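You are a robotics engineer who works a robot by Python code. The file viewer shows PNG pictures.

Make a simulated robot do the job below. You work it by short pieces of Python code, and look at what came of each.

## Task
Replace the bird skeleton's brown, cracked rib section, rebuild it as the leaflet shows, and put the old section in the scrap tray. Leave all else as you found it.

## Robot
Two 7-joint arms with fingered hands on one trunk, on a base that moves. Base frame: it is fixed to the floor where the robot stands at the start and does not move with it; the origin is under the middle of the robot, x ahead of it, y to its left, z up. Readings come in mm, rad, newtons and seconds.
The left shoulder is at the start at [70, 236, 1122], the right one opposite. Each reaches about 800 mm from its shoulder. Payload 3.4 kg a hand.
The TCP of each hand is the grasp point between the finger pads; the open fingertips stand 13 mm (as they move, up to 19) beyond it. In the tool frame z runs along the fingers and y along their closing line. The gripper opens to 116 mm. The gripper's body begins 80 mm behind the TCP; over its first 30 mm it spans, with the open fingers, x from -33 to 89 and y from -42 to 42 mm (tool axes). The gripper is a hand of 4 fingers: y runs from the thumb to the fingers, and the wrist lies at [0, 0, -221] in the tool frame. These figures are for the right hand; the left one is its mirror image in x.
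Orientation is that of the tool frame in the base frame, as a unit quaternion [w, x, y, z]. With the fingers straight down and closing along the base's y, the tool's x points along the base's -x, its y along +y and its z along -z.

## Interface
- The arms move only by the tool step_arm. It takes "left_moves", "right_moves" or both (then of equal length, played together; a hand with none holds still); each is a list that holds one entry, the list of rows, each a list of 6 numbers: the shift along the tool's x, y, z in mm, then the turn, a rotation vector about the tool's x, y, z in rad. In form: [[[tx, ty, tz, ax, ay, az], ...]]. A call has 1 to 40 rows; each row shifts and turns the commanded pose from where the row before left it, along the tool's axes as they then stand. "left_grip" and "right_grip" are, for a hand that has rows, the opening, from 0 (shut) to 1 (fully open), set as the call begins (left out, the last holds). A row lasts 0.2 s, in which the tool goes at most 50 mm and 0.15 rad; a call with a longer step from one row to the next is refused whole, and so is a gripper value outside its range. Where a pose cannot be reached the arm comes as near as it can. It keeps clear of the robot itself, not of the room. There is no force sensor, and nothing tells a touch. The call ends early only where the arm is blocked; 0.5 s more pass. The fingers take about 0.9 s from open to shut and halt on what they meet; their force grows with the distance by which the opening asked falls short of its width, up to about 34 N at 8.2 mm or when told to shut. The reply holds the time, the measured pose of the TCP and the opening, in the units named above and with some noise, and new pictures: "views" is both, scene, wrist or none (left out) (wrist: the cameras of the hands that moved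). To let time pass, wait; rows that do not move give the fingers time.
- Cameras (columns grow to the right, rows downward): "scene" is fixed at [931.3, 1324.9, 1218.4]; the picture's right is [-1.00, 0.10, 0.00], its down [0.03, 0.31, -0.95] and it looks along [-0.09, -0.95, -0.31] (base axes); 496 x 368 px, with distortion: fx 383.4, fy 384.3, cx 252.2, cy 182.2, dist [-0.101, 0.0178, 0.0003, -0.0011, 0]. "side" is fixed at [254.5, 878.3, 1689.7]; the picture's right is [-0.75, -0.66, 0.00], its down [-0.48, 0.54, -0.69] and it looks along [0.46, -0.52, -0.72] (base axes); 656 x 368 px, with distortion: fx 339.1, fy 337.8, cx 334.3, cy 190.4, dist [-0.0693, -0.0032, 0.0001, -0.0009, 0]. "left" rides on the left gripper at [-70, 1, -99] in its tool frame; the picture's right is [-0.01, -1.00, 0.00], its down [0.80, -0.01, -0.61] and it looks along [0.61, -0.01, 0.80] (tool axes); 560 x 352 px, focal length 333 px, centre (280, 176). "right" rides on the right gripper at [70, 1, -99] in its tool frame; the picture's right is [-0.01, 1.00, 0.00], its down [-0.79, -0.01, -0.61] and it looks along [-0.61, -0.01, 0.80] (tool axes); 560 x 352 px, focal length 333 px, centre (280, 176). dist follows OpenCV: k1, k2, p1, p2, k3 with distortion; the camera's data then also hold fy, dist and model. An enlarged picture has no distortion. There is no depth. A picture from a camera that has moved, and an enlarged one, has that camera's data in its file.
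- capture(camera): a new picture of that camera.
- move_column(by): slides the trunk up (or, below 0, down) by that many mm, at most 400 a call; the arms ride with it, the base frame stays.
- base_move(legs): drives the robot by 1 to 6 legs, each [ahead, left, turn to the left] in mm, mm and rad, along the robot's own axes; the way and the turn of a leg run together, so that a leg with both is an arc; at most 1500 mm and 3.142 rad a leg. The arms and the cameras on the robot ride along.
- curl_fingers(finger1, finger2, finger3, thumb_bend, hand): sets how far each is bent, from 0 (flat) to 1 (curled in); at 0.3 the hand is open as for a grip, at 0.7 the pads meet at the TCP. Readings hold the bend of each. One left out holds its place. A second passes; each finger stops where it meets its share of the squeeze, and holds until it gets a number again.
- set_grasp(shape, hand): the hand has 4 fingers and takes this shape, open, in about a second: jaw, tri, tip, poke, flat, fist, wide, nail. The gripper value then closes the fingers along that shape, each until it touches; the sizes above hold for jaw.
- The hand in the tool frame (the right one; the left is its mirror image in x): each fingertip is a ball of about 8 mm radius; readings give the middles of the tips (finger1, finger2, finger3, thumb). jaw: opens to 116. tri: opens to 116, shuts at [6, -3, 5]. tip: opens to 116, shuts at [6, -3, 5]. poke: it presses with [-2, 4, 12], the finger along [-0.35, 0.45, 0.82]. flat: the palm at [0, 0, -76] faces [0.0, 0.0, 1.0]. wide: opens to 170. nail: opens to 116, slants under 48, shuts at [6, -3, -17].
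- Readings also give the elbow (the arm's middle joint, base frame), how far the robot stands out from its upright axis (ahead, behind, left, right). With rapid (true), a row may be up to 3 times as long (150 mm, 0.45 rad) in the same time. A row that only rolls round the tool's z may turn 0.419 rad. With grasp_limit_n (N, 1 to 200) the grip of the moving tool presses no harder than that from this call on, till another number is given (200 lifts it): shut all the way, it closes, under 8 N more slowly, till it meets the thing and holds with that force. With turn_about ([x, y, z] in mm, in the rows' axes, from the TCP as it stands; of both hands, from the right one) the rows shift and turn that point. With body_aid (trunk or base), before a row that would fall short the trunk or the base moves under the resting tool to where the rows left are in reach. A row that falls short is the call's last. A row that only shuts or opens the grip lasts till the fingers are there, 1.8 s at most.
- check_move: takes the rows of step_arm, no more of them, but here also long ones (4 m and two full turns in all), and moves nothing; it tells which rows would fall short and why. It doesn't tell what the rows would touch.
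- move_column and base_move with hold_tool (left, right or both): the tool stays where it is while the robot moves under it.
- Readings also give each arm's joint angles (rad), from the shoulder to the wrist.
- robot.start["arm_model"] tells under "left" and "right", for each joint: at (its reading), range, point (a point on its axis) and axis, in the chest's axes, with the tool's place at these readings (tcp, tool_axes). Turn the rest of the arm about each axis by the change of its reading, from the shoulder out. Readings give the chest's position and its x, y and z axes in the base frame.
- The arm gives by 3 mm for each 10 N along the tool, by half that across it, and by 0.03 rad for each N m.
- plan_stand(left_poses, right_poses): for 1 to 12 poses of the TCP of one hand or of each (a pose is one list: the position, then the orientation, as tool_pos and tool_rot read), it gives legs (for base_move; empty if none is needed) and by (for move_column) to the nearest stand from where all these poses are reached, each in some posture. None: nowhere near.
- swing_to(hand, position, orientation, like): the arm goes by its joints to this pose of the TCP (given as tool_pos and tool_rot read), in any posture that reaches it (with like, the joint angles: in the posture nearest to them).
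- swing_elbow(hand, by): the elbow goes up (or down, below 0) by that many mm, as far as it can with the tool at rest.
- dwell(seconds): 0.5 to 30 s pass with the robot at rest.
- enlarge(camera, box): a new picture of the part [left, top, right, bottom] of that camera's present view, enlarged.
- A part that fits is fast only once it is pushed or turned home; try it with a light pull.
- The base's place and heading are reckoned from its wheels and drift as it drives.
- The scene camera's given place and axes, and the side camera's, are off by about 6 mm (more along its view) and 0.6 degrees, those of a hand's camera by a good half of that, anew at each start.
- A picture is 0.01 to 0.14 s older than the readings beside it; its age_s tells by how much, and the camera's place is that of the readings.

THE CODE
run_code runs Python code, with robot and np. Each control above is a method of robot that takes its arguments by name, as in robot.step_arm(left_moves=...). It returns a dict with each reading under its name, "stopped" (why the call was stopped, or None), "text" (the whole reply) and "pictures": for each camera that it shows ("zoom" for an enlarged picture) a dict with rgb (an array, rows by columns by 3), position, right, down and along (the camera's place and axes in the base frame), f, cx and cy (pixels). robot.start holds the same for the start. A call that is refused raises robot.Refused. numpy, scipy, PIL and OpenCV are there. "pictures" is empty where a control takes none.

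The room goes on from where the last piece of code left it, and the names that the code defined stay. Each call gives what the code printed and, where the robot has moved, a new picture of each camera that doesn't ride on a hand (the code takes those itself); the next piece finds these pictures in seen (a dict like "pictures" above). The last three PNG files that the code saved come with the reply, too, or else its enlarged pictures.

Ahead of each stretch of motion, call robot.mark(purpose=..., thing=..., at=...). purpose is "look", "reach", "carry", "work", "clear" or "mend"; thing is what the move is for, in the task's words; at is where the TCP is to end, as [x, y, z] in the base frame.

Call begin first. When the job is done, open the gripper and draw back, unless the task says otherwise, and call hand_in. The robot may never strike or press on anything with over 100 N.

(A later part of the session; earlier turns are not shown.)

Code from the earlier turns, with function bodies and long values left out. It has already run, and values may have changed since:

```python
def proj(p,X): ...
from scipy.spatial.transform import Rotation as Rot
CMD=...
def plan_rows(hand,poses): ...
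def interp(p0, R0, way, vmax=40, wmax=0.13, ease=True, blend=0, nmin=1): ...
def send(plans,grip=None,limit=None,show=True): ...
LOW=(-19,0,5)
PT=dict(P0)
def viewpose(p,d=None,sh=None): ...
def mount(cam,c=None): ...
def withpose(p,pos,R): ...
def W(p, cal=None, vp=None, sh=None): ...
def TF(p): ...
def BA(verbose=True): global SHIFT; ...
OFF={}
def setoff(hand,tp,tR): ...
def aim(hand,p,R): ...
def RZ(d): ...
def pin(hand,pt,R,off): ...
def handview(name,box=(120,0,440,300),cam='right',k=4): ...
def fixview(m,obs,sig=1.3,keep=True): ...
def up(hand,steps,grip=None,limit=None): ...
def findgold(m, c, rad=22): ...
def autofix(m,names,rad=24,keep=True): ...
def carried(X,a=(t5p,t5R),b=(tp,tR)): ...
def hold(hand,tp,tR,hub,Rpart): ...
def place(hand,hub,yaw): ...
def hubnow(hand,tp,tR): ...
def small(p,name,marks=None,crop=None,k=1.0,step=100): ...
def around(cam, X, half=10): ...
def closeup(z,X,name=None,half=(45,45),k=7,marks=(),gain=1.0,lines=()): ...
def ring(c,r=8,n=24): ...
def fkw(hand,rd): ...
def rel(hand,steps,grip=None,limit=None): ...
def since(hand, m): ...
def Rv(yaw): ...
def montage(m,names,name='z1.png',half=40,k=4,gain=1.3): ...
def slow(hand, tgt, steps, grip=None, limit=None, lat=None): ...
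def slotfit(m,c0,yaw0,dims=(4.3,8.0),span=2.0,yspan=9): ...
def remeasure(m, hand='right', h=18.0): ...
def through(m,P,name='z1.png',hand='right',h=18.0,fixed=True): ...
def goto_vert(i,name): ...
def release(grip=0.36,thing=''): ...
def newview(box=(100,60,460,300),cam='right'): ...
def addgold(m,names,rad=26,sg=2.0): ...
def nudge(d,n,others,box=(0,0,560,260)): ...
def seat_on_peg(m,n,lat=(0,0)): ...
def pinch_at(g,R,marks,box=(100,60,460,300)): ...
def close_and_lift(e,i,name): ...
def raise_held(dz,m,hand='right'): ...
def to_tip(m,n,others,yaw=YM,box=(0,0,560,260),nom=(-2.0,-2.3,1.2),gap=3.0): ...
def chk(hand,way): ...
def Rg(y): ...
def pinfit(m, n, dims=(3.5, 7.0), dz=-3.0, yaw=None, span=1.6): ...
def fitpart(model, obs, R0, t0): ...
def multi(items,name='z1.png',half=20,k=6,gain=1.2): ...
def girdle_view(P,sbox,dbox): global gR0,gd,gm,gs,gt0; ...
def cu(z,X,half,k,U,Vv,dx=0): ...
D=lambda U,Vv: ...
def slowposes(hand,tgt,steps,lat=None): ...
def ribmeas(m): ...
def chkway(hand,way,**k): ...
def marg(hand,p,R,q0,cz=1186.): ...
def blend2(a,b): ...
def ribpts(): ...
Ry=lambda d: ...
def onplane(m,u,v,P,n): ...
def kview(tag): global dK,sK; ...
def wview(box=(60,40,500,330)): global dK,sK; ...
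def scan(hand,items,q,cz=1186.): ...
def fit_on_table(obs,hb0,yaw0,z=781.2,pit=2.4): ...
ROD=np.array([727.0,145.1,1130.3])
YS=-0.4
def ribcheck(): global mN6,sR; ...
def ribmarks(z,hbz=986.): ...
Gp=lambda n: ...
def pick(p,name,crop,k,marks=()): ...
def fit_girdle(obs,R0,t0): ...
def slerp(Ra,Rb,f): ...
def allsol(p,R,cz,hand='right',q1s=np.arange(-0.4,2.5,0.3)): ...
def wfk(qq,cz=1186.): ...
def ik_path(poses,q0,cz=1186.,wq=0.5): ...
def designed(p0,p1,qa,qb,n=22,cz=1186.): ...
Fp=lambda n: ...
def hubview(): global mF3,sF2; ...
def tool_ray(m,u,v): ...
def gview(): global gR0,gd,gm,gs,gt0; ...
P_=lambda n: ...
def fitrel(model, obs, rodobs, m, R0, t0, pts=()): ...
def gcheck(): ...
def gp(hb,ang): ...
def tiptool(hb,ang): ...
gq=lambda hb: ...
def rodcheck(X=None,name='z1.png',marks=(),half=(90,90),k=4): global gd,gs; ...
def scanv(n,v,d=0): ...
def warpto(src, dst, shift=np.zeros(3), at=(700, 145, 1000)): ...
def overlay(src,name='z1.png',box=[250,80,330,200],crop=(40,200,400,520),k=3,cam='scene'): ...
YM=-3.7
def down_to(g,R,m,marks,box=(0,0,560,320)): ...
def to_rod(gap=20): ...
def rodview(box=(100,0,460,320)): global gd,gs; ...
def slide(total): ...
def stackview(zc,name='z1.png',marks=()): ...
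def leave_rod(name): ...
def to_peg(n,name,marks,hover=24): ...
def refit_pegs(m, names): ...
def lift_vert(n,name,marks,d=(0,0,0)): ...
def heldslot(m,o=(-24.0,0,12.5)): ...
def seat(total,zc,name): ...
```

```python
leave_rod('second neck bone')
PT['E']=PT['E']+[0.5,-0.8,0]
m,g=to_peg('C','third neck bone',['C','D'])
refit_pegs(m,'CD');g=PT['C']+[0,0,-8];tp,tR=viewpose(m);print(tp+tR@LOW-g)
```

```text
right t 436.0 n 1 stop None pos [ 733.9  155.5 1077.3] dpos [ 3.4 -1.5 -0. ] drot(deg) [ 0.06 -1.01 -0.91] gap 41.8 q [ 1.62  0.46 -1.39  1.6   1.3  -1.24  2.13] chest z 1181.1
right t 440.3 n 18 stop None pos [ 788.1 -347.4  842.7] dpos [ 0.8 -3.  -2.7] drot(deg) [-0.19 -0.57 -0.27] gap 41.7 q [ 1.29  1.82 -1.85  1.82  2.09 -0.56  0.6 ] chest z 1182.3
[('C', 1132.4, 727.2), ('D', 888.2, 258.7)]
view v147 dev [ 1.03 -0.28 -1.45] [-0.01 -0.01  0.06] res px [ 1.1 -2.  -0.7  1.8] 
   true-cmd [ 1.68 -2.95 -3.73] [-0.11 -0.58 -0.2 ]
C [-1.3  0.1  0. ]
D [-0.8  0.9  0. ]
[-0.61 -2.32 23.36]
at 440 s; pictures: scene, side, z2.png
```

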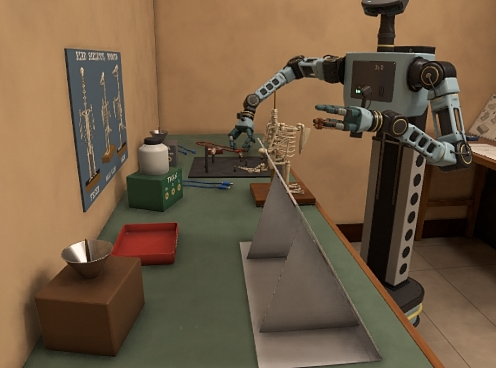

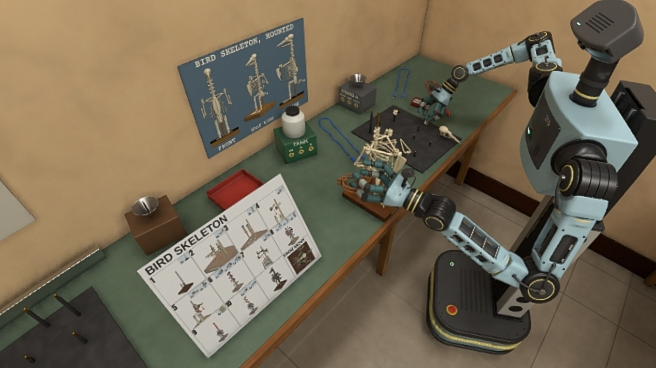

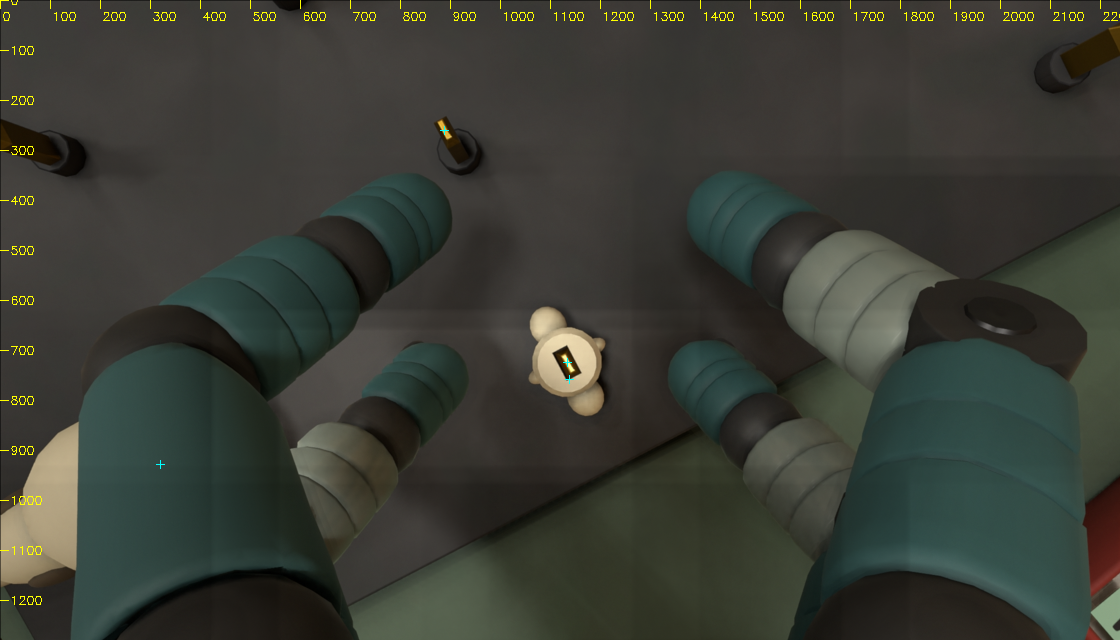

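```python
def down_to(g,R,m,marks,box=(0,0,560,320),nom=(2.6,-0.7,-1.5)):
    tp,tR=viewpose(m);setoff('right',tp,tR);print('pinch-g',(tp+tR@LOW-g).round(1))
    OFF['right']=(0.45*OFF['right'][0]+0.55*np.array(nom),OFF['right'][1])
    r=slow('right',pin('right',g,R,LOW),[5,8,6,3],lat=[2,2,1,0])
    m=newview(box);tp,tR=autofix(m,marks,rad=22,keep=False);e=g-(tp+tR@LOW);print('left to go',e.round(2))
    small(m,'z1.png',marks=[o[1:] for o in m['obs']]+[proj(W(m),g),proj(W(m),tp+tR@LOW)],k=0.5)
    z=around('scene',g);closeup(z,g,'z2.png',half=(60,45),k=6,gain=1.4,marks=[g,g+[0,0,8]])
    return m,e
m,e=down_to(g,Rv(YM),m,['C','D'])
```

```text
pinch-g [-0.6 -2.3 23.4]
right t 442.3 n 4 stop None pos [ 788.1 -343.7  820.3] dpos [ 1.3 -0.4 -1.4] drot(deg) [-0.19 -0.7  -0.49] gap 41.7 q [ 1.28  1.77 -1.9   1.78  2.12 -0.48  0.57] chest z 1182.3
[('C', 1152.8, 776.8), ('D', 857.8, 228.7)]
view v148 dev [ 0.39  0.54 -1.33] [-0.01 -0.   -0.03] res px [-1.  -0.5  1.   0.3] 
   true-cmd [ 1.37  0.05 -2.12] [-0.12 -0.68 -0.5 ]
left to go [ 0.37 -1.66  0.28]
at 442 s; pictures: scene, side, z1.png, z2.png
```

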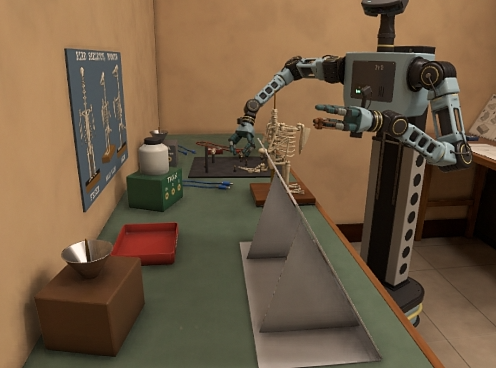

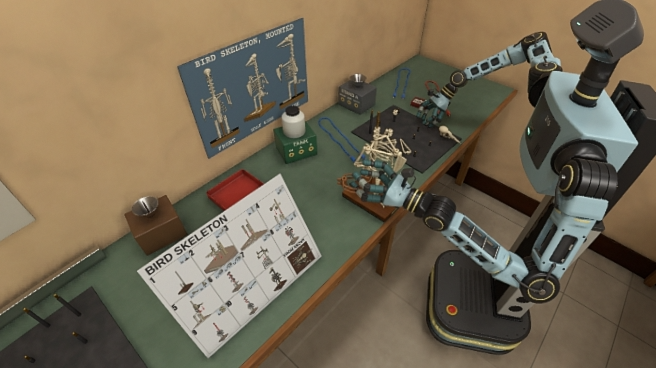

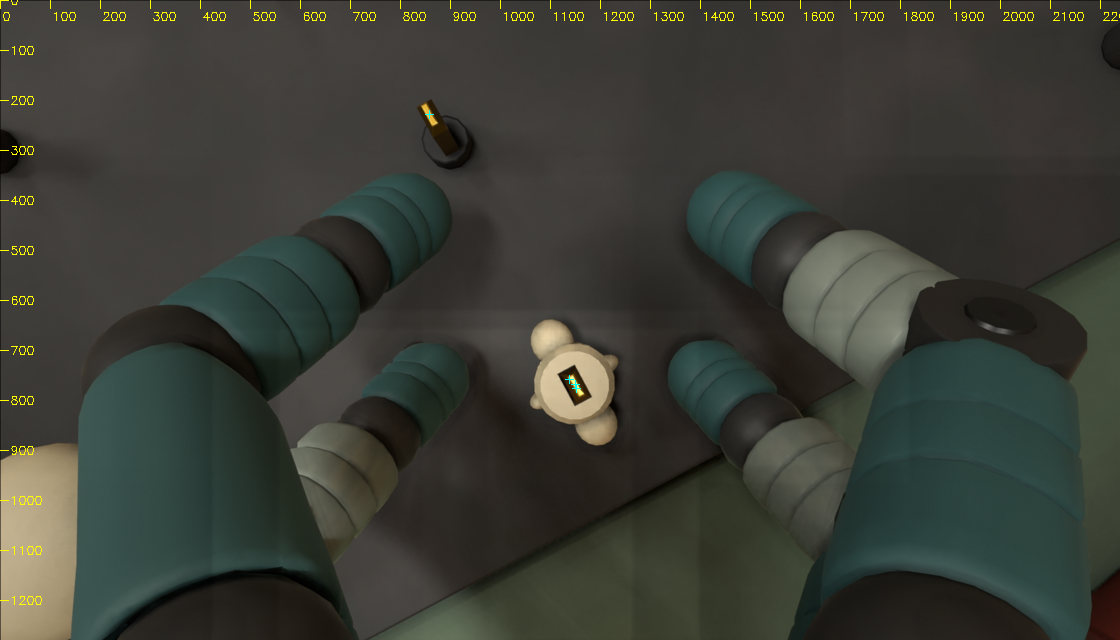

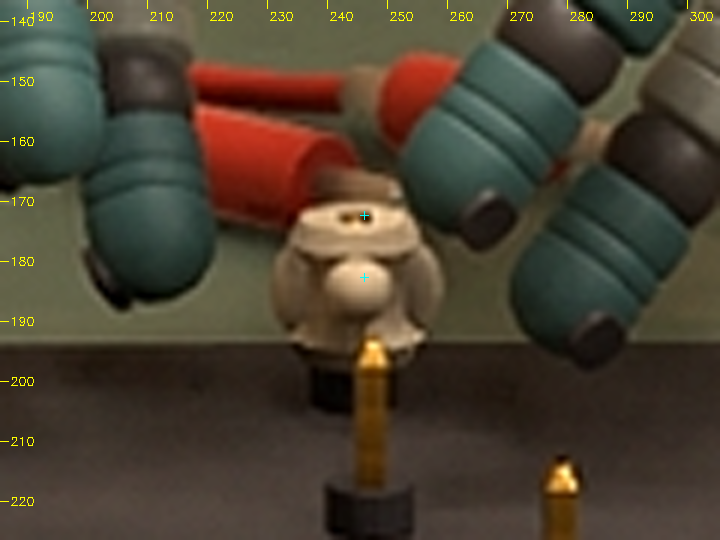

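```python
m=lift_vert('C','third neck bone',['C','D'],d=[0.3,-1.0,0])
heldslot(m)
```

```text
right t 444.3 n 8 stop None pos [ 788.9 -345.2  821.2] dpos [ 1.8 -0.9 -0.5] drot(deg) [-0.2  -0.75 -0.34] gap 2.0 q [ 1.28  1.77 -1.9   1.78  2.12 -0.48  0.56] chest z 1182.3
[[19.2, 6.9, 4.2], [-19.4, 13.4, 4.6], [-18.9, -12.8, 5.2], [19.2, -5.2, 4.2]]
[('C', 1145.1, 764.7), ('D', 853.5, 221.2)]
view v149 dev [-0.74  0.66 -0.53] [-0.    0.   -0.02] res px [-0.9 -0.2  0.5  0.1] 
   true-cmd [ 1.12 -0.26 -0.92] [-0.16 -0.74 -0.43]
slot moved [ 0.08 -0.02  0.  ] yaw -1.3 score 20.1
[-25.25   0.47  13.72]
right t 446.2 n 7 stop None pos [ 787.2 -344.2  848.2] dpos [ 0.1  0.1 -0.5] drot(deg) [-0.2  -0.75 -0.34] gap 1.5 q [ 1.31  1.83 -1.84  1.85  2.04 -0.57  0.66] chest z 1180.1
[[19.2, 6.9, 4.2], [-19.3, 14.8, 5.0], [-19.0, -11.8, 4.9], [19.2, -5.2, 4.2]]
[('C', 1154.6, 743.1), ('D', 909.9, 291.9)]
view v150 dev [-0.13 -0.07 -0.26] [-0.    0.   -0.06] res px [-1.9  0.5  1.8 -0.5] 
   true-cmd [-0.25  0.32 -0.95] [-0.15 -0.72 -0.4 ]
slot moved [ 1.   -0.62  0.  ] yaw -0.8 score 21.6
[-24.01   1.17  12.5 ]
at 446 s; pictures: scene, side, z1.png
```

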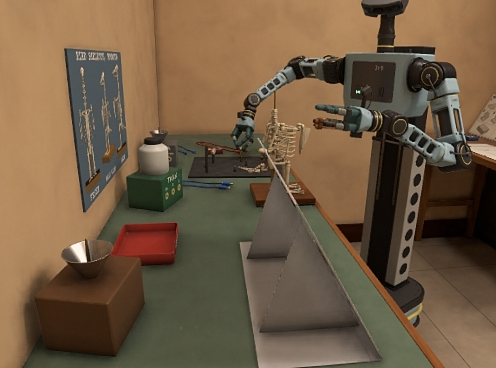

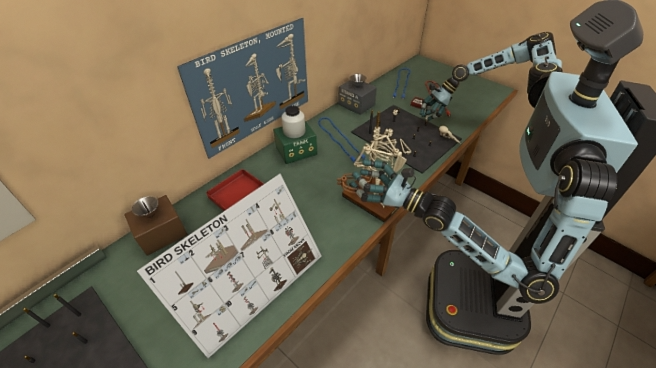

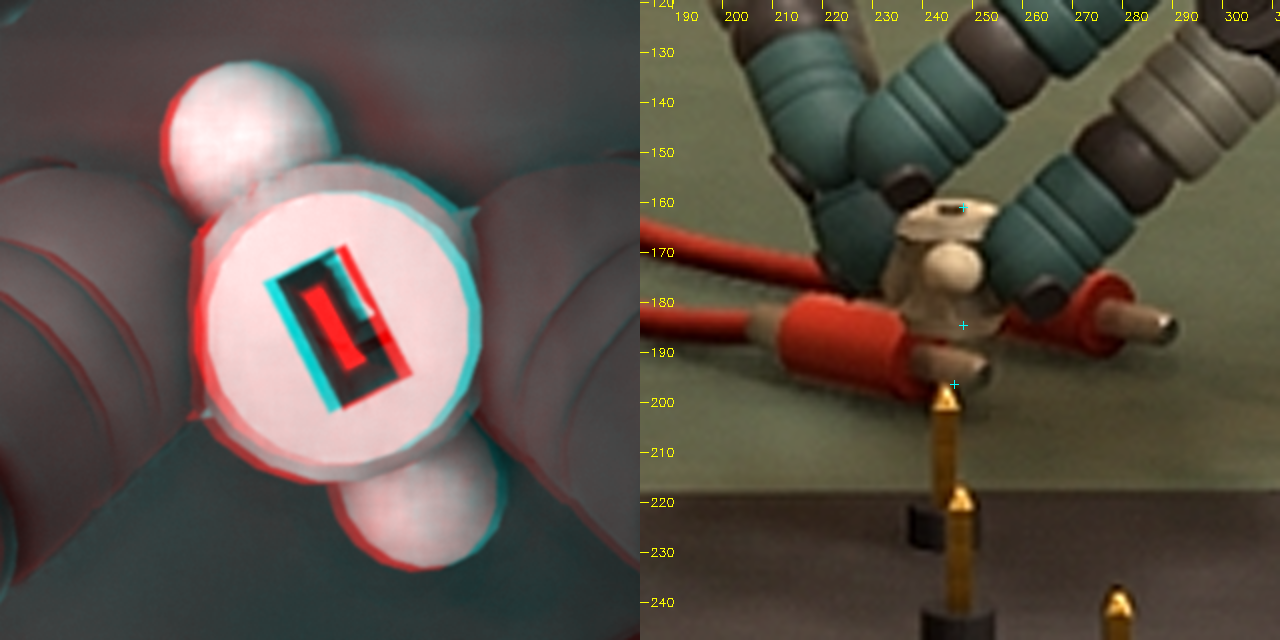

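```python
def to_rod(gap=7):
    OFF['right']=(np.array([1.4,-0.7,-1.3]),Rot.from_rotvec(np.radians([0.0,-0.85,-0.75])).as_matrix())
    p,R=CMD['right']
    way=[(p+[0,10,70],R),place('right',ROD+[15,-130,5],YS),place('right',ROD+[3,-30,34],YS),place('right',ROD+[0,0,gap+14],YS)]
    ps=interp(p,R,way,blend=25)[:-1]+[place('right',ROD+[0,0,gap+z],YS) for z in(15,8,3,0)]
    c=robot.check_move(right_moves=[plan_rows('right',ps)])
    if 'every row is in reach' not in c['text']: print(c['text']);return
    send({'right':ps});return rodview()
m=to_rod()
```

```text
right t 451.5 n 21 stop None pos [ 733.5  155.7 1160.8] dpos [ 3.3 -1.8 -1.8] drot(deg) [ 0.08 -0.63 -0.5 ] gap 1.5 q [ 1.75  0.4  -1.31  1.48  1.43 -1.36  2.06] chest z 1184.9
[('wingR', 812.7, 1026.2), ('tailpin', 836.0, 639.1)]
view v151 dev [-0.43  0.44 -0.  ] [ 0.02  0.   -0.01] res px [-0.5  0.1  0.2 -0.3] 
   true-cmd [ 2.44 -1.38 -1.92] [ 0.2  -0.63 -0.5 ]
hub-ROD [ 1.   -0.62  6.36] [ 0.19  0.22 -0.14]
scene rod [246.1 200.1] top [245.3 150.6] bottom [244.3 187.1]
side rod [322.7 202.9] top [326.5 159.1] bottom [323.  190.7]
hand rod [738.2 744.6] top [751.6 762.9] bottom [748.7 749.3]
at 451 s; pictures: scene, side, z1.png
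```

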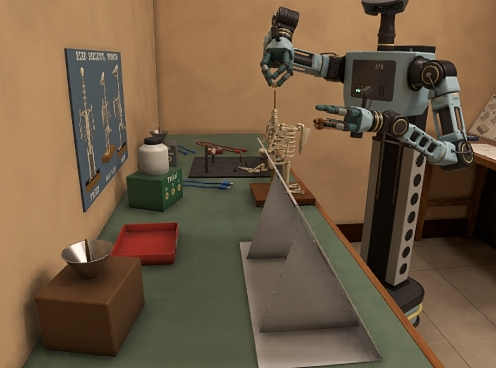

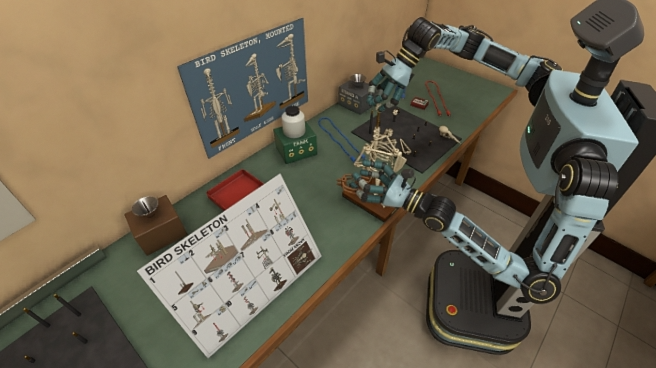

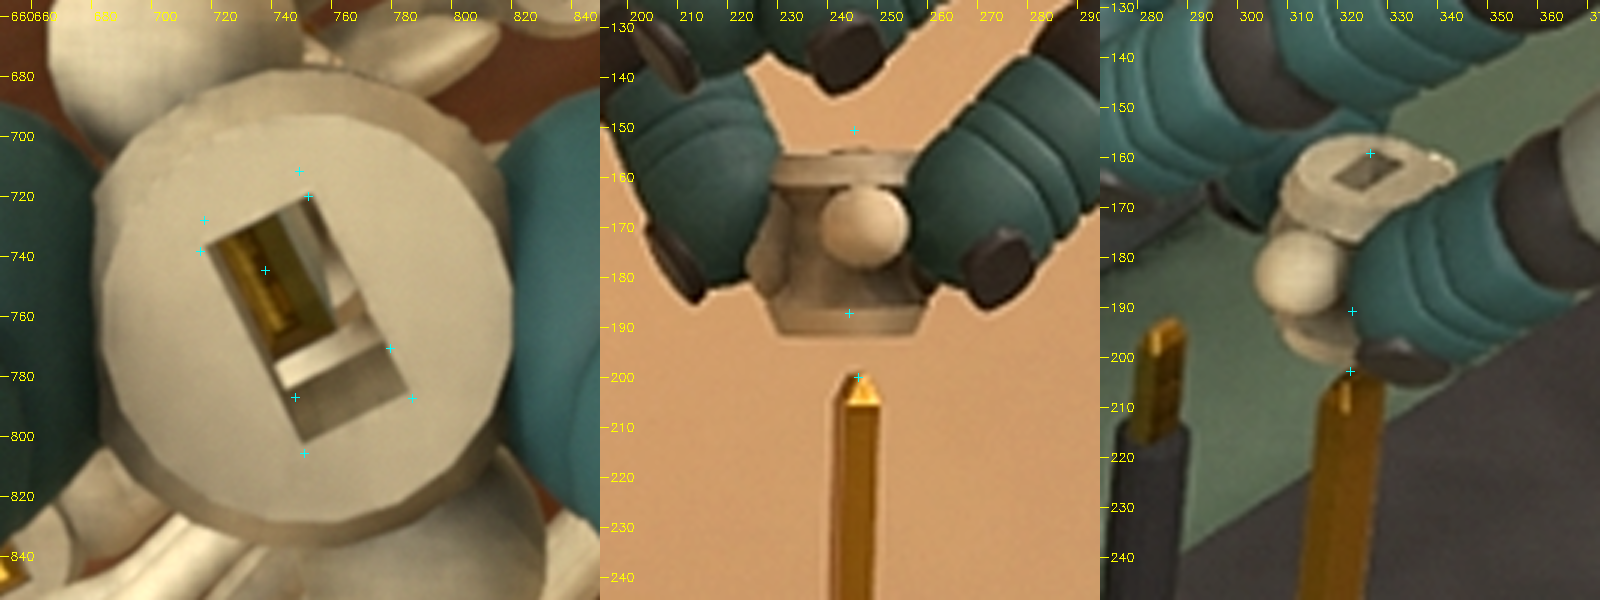

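```python
r=rel('right',[[-0.7,0.4,-0.8],[-0.2,0.1,-1.5],[0,0,-1.7],[0,0,-1.7],[0,0,-1.6]])
m=rodview()
```

```text
right t 453.0 n 5 stop None pos [ 732.4  157.3 1153. ] dpos [ 3.1 -0.7 -2.3] drot(deg) [ 0.02 -0.54 -0.48] gap 1.5 q [ 1.74  0.4  -1.32  1.5   1.41 -1.35  2.07] chest z 1184.9
[('wingR', 824.8, 1039.2), ('tailpin', 844.1, 639.5)]
view v152 dev [-0.52 -0.    0.12] [ 0.    0.01 -0.01] res px [-0.4  0.3  0.1 -0.3] 
   true-cmd [ 1.89 -0.69 -2.35] [ 0.14 -0.63 -0.52]
hub-ROD [-0.45  0.55 -1.36] [ 0.14  0.22 -0.16]
scene rod [246.1 193.9] top [248.1 160.2] bottom [247.1 196.7]
side rod [322.7 196.8] top [326.  168.7] bottom [322.5 199.9]
hand rod [754.7 752.7] top [751.6 762.9] bottom [748.7 749.3]
at 453 s; pictures: scene, side, z1.png
```

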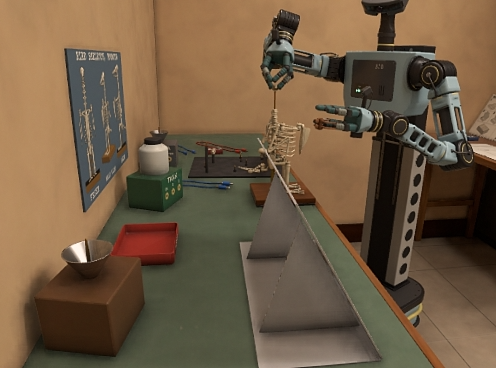

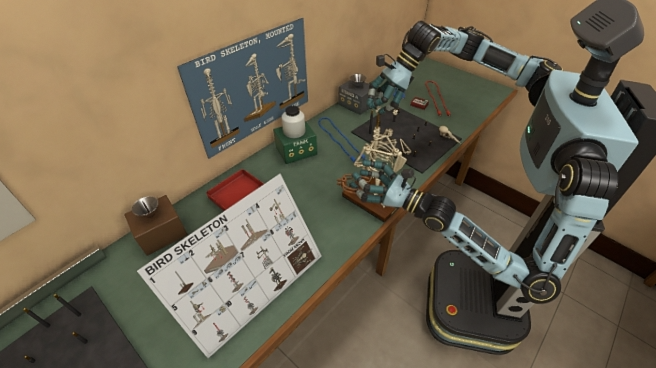

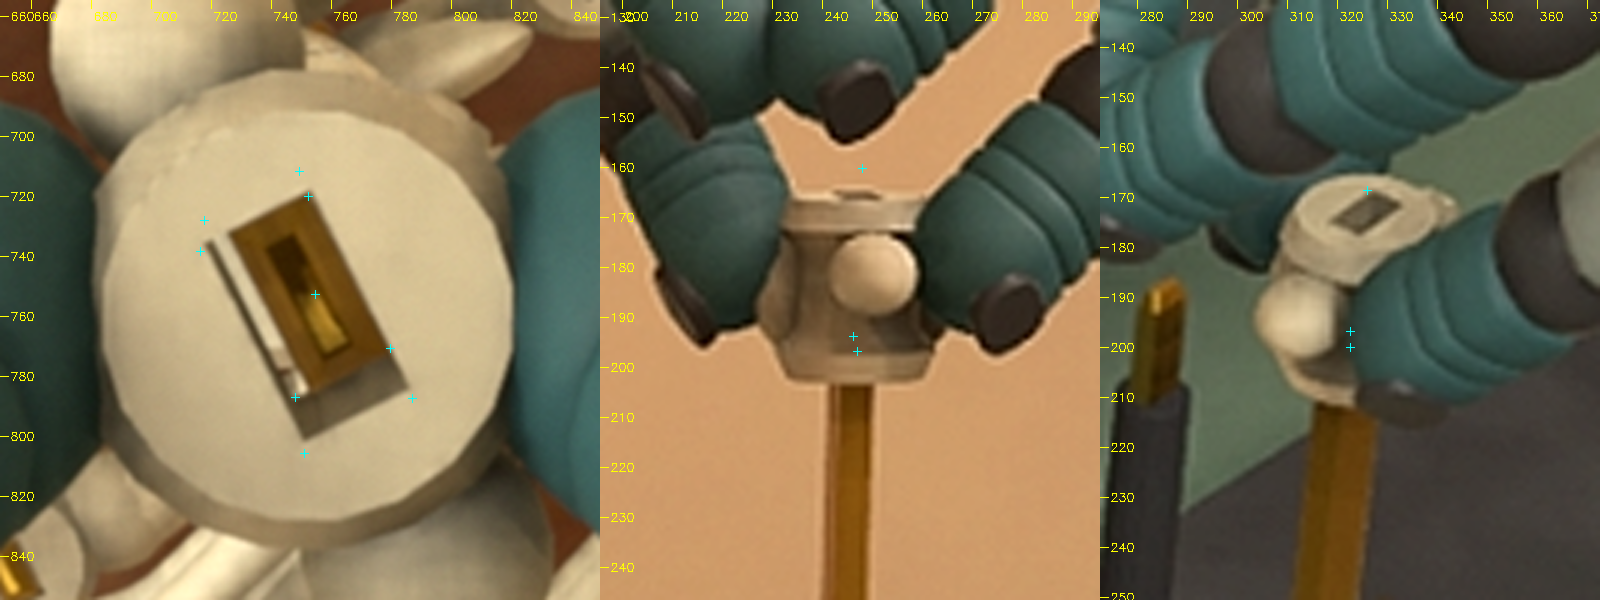

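```python
r=seat(59.3,1078.8,'third neck bone')
```

```text
right t 455.6 n 11 stop None pos [ 731.1  156.8 1101.6] dpos [ 1.8 -1.2 -0.4] drot(deg) [ 0.02 -0.54 -0.48] gap 1.5 q [ 1.66  0.44 -1.38  1.58  1.34 -1.26  2.12] chest z 1185.4
right t 456.7 n 4 stop None pos [ 730.9  157.6 1096.5] dpos [ 1.6 -0.4  0.5] drot(deg) [ 0.13 -0.85 -0.66] gap 2.7 q [ 1.65  0.45 -1.39  1.59  1.33 -1.25  2.12] chest z 1185.5
at 457 s; pictures: scene, side, z3.png
```

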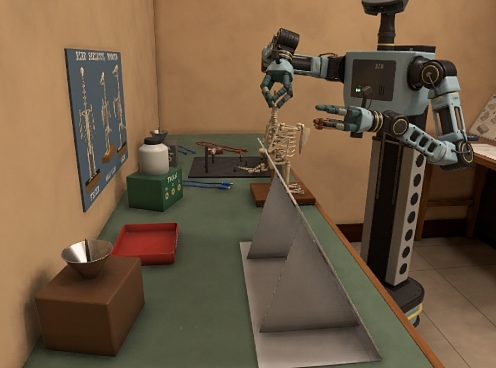

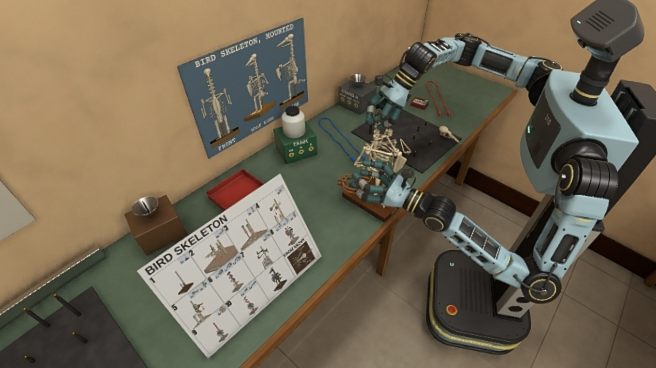

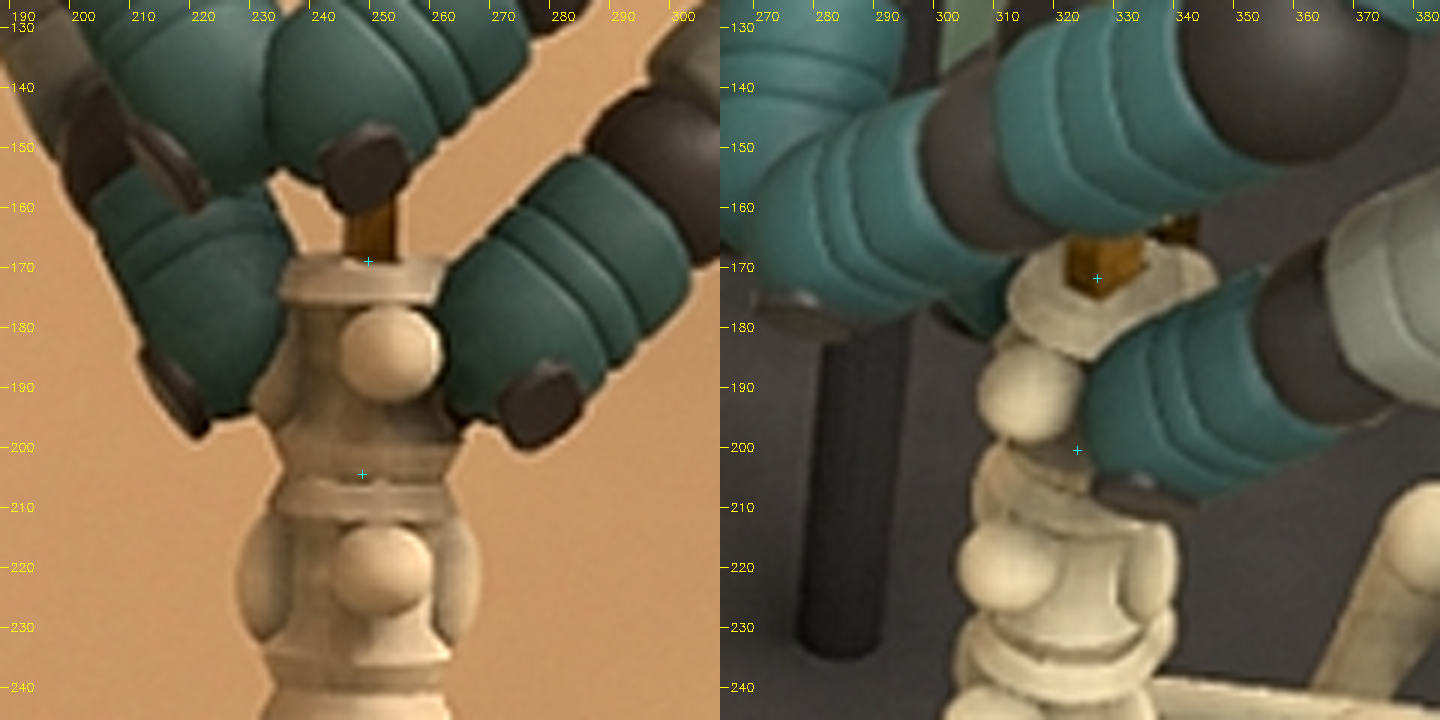

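```python
r=rel('right',[[0,0,-1.2]])
leave_rod('third neck bone')
m,g=to_peg('H','fourth neck bone',['H','I','G','E','F'])
refit_pegs(m,'HIG');g=PT['H']+[0,0,-8];tp,tR=viewpose(m);print(tp+tR@LOW-g)
```

```text
right t 457.1 n 1 stop None pos [ 730.9  157.6 1096.2] dpos [ 1.6 -0.4  1.4] drot(deg) [ 0.04 -0.78 -0.55] gap 2.7 q [ 1.65  0.45 -1.39  1.59  1.33 -1.25  2.12] chest z 1185.5
right t 458.1 n 1 stop None pos [ 729.6  156.7 1094.1] dpos [ 0.3 -1.3 -0.7] drot(deg) [ 0.08 -0.63 -0.5 ] gap 41.7 q [ 1.64  0.45 -1.39  1.59  1.33 -1.25  2.12] chest z 1185.4
right t 462.1 n 17 stop None pos [ 910.9 -276.   877.6] dpos [ 0.  -3.1 -1.5] drot(deg) [ 0.18 -0.86 -0.5 ] gap 41.8 q [ 1.14  1.39 -1.47  1.39  2.   -0.75  0.77] chest z 1188.6
[('H', 1142.4, 727.6), ('I', 1088.4, 170.9), ('G', 1557.0, 1060.3), ('E', 151.7, 901.2), ('F', 123.3, 157.9)]
view v153 dev [ 0.59  0.44 -0.55] [ 0.   -0.09 -0.2 ] res px [-1.  -0.6  1.  -2.7 -4.3  2.2  2.   8.9  1.  -2.7] 
   true-cmd [ 0.9  -2.41 -2.16] [ 0.19 -0.99 -0.66]
H [-0.5 -0.6  0. ]
I [-1.2 -0.4  0. ]
G [ 0.4 -0.6  0. ]
[-1.68 -1.71 23.94]
at 462 s; pictures: scene, side, z2.png
```

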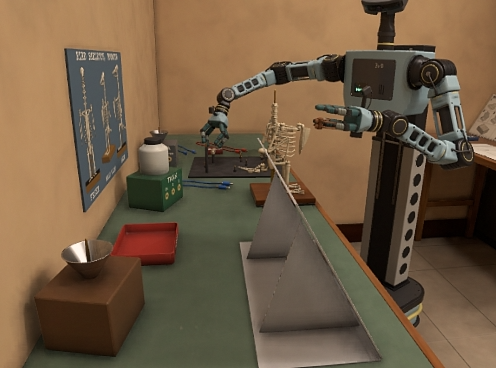

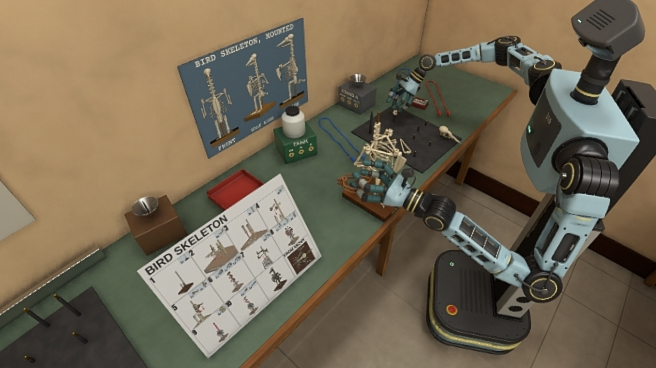

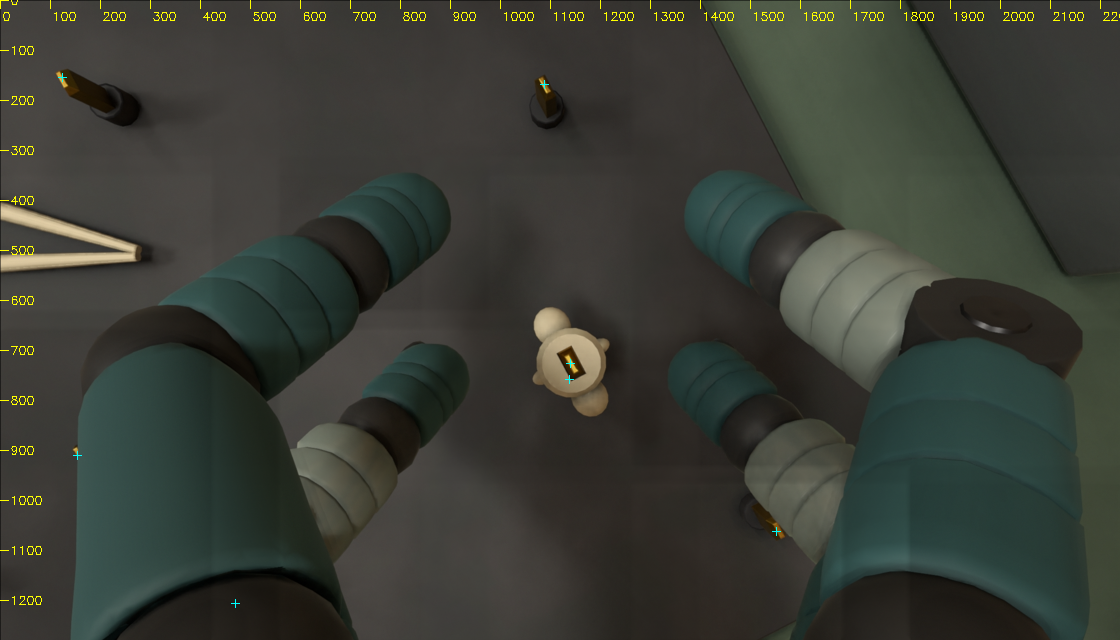

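```python
mH=m
m,e=down_to(g,Rv(YM),m,['H','I'],nom=(2.2,-0.3,-1.5))
```

```text
pinch-g [-1.7 -1.7 23.9]
right t 464.3 n 4 stop None pos [ 913.6 -275.1  856.1] dpos [ 2.  -2.5  1. ] drot(deg) [-0.13 -0.83 -0.31] gap 41.8 q [ 1.1   1.35 -1.48  1.34  2.02 -0.71  0.73] chest z 1188.6
[('H', 1136.9, 746.7), ('I', 1075.9, 106.0)]
view v154 dev [-0.92 -0.34 -0.65] [-0.02  0.01  0.  ] res px [-0.2 -0.2 -0.   0.6] 
   true-cmd [ 0.71 -2.97 -0.25] [-0.12 -0.81 -0.26]
left to go [ 0.63  1.63 -1.37]
at 464 s; pictures: scene, side, z1.png, z2.png
```

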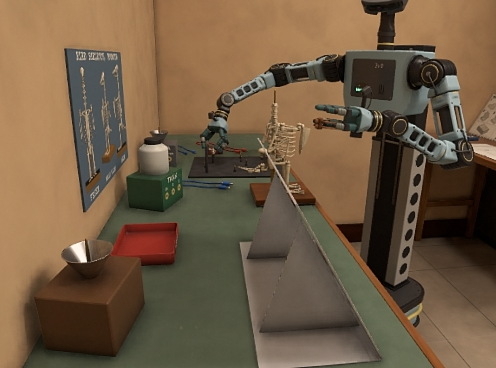

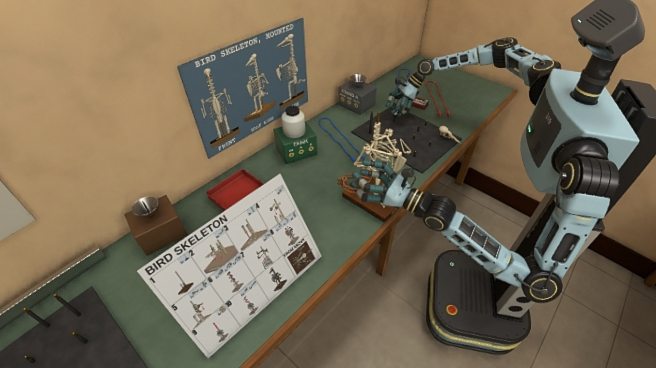

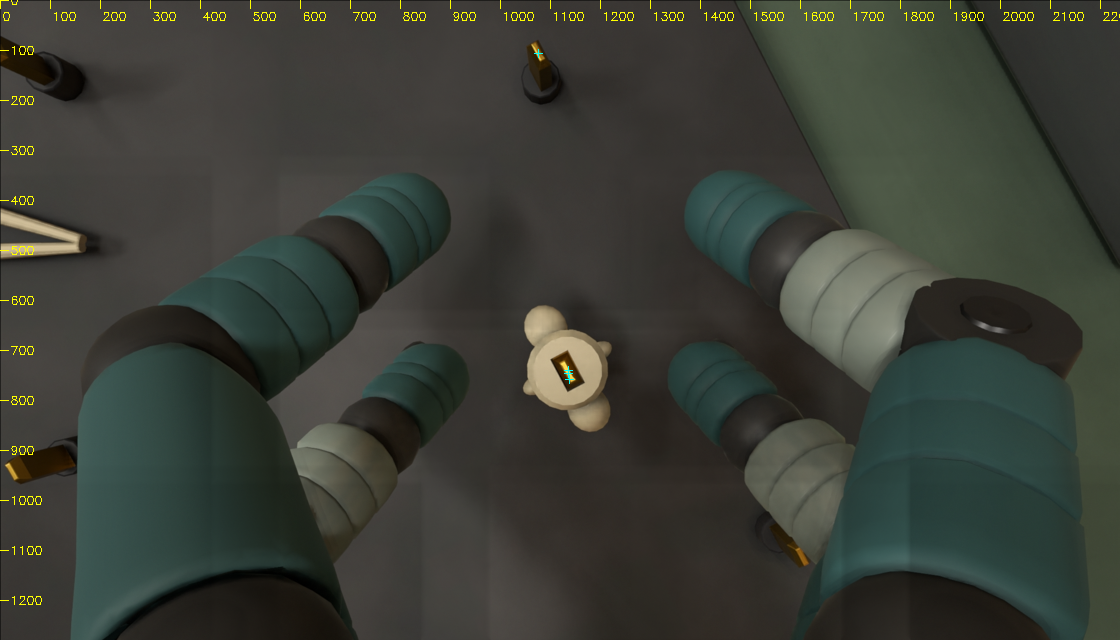

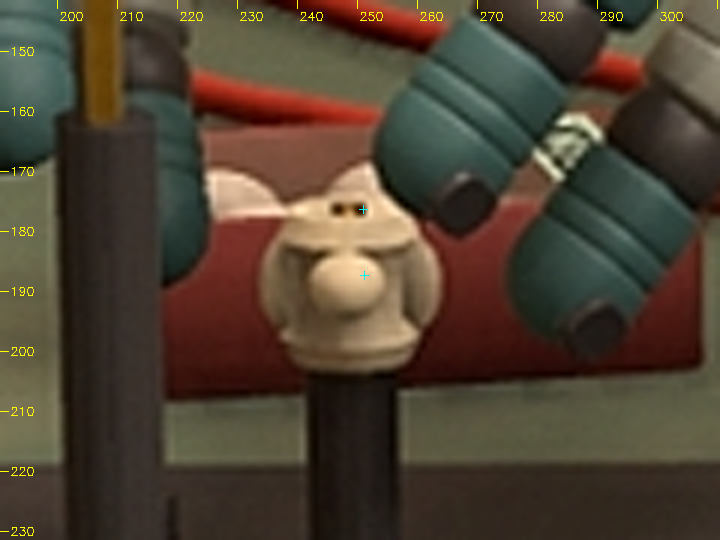

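```python
m=lift_vert('H','fourth neck bone',['H','I'],d=[0.5,1.4,-0.9])
heldslot(m)
```

```text
right t 466.2 n 8 stop None pos [ 913.6 -272.8  855. ] dpos [ 1.5 -1.6  0.8] drot(deg) [-0.13 -0.83 -0.31] gap 2.1 q [ 1.1   1.34 -1.48  1.34  2.02 -0.71  0.74] chest z 1188.6
[[18.7, 6.8, 4.1], [-18.7, 14.1, 5.1], [-18.9, -12.7, 4.7], [18.4, -5.1, 4.0]]
[('H', 1146.6, 765.5), ('I', 1083.6, 118.9)]
view v155 dev [-1.17 -0.52 -0.5 ] [-0.02  0.01 -0.01] res px [-0.3 -0.1  0.2  0.5] 
   true-cmd [ 0.36 -2.28 -0.1 ] [-0.11 -0.8  -0.24]
slot moved [0.34 0.7  0.  ] yaw -1.4 score 19.7
[-24.42   0.57  13.92]
right t 468.3 n 7 stop None pos [ 912.4 -273.7  881.7] dpos [ 0.3 -2.5  0.5] drot(deg) [-0.13 -0.83 -0.31] gap 1.3 q [ 1.14  1.39 -1.45  1.4   1.98 -0.77  0.8 ] chest z 1188.6
[[18.7, 6.8, 4.1], [-18.7, 14.1, 5.1], [-19.4, -11.2, 4.6], [18.4, -5.1, 4.0]]
[('H', 1141.7, 740.2), ('I', 1086.8, 186.0)]
view v156 dev [-0.48 -0.55 -0.86] [-0.04  0.01 -0.02] res px [-0.6 -0.5  0.7  0.9] 
   true-cmd [ 0.21 -2.93 -0.41] [-0.11 -0.8  -0.3 ]
slot moved [1.  0.1 0. ] yaw -1.6 score 20.8
[-23.51   0.8   12.84]
at 468 s; pictures: scene, side, z1.png
```

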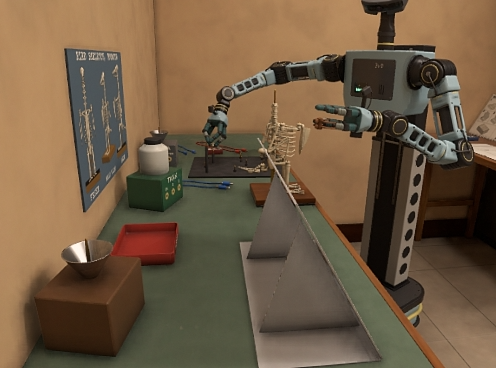

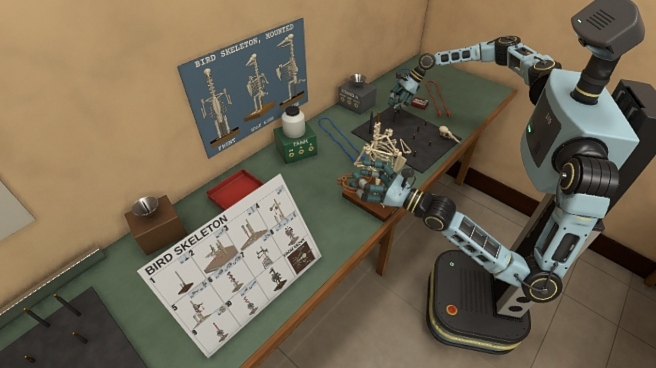

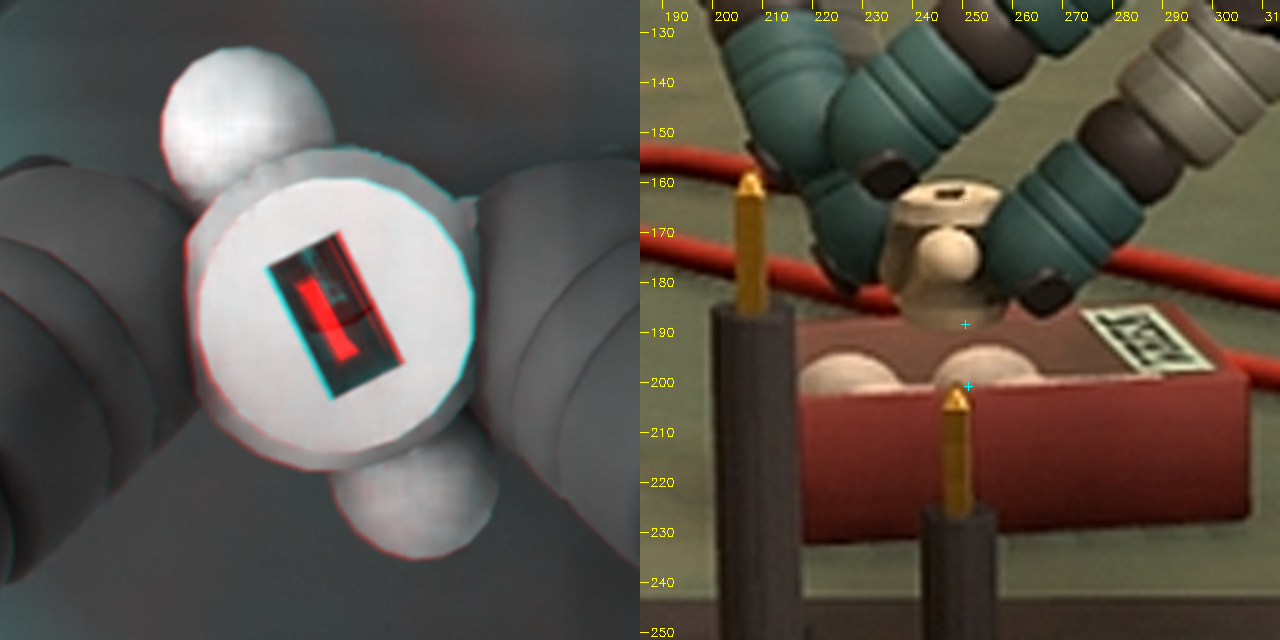

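```python
m=to_rod()
```

```text
right t 473.7 n 20 stop None pos [ 732.4  156.8 1161.7] dpos [ 2.2 -0.  -0.9] drot(deg) [-0.06 -0.66 -0.75] gap 1.3 q [ 1.76  0.41 -1.34  1.48  1.45 -1.35  2.05] chest z 1187.6
[('wingR', 809.0, 1021.5), ('tailpin', 835.3, 635.6)]
view v157 dev [ 0.08 -0.46  0.12] [-0.02 -0.01 -0.  ] res px [0.  0.2 0.2 0. ] 
   true-cmd [ 1.98 -0.75 -1.3 ] [-0.06 -0.66 -0.68]
hub-ROD [ 0.51 -0.08  7.03] [-0.06  0.19 -0.33]
scene rod [246.1 200.1] top [246.6 149.2] bottom [245.5 185.9]
side rod [322.7 202.9] top [326.8 158.8] bottom [323.3 190.4]
hand rod [740.6 741. ] top [747.9 756.8] bottom [745.4 744. ]
at 474 s; pictures: scene, side, z1.png
```

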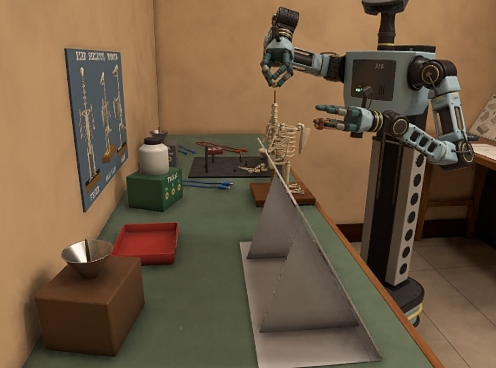

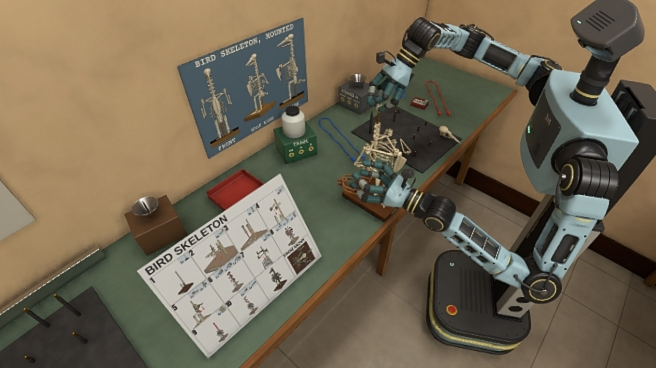

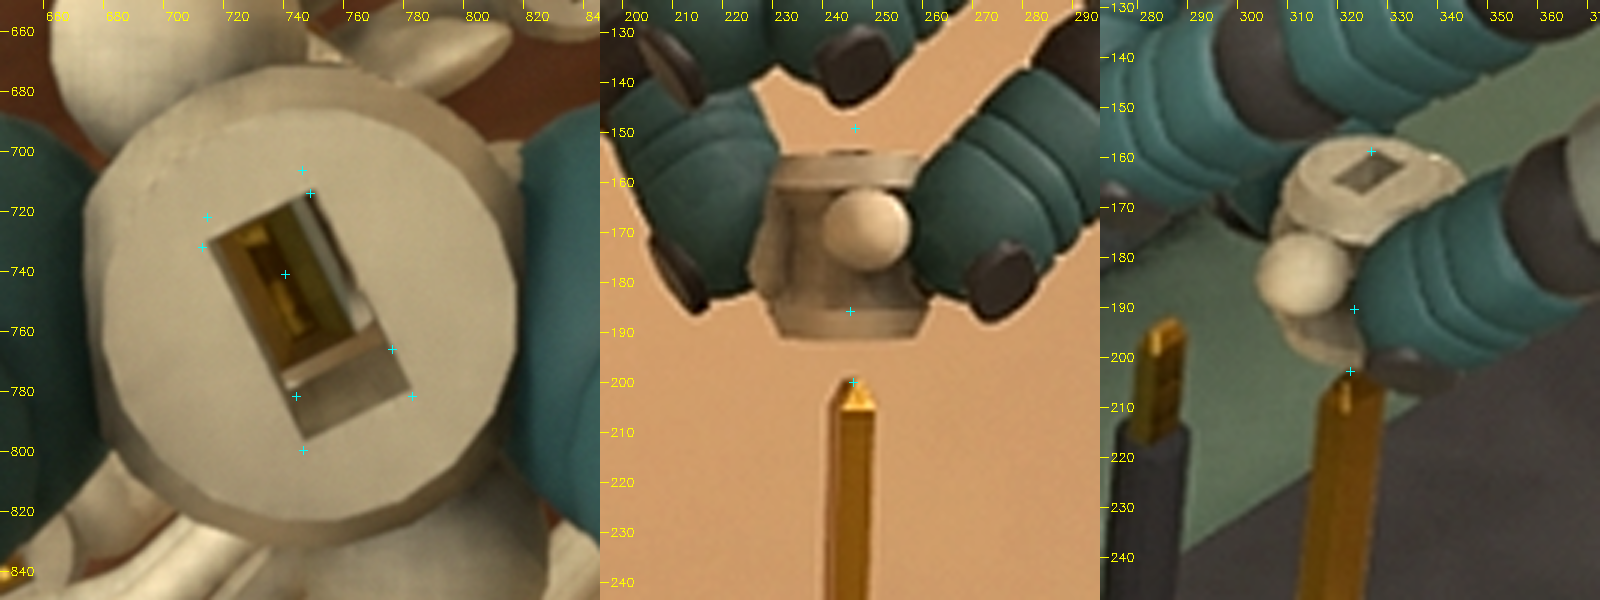

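```python
r=rel('right',[[-0.3,0.1,-1.2],[0,0,-1.5],[0,0,-1.7],[0,0,-1.7],[0,0,-1.6]])
m=rodview()
```

```text
right t 475.1 n 5 stop None pos [ 730.3  157.1 1153.5] dpos [ 0.4  0.2 -1.4] drot(deg) [-0.07 -0.71 -0.6 ] gap 1.3 q [ 1.75  0.41 -1.34  1.5   1.44 -1.34  2.06] chest z 1187.7
[('wingR', 820.0, 1031.5), ('tailpin', 842.9, 634.0)]
view v158 dev [ 0.37 -0.17  0.05] [-0.01 -0.02  0.  ] res px [ 0.   0.   0.3 -0.1] 
   true-cmd [ 0.57 -0.49 -1.51] [-0.07 -0.67 -0.64]
hub-ROD [-1.18  0.27 -0.88] [-0.07  0.18 -0.29]
scene rod [246.1 193.9] top [249.5 159.3] bottom [248.4 195.7]
side rod [322.7 196.8] top [327.6 168.2] bottom [324.1 199.4]
hand rod [755.9 742.1] top [747.9 756.8] bottom [745.4 744. ]
at 475 s; pictures: scene, side, z1.png
```

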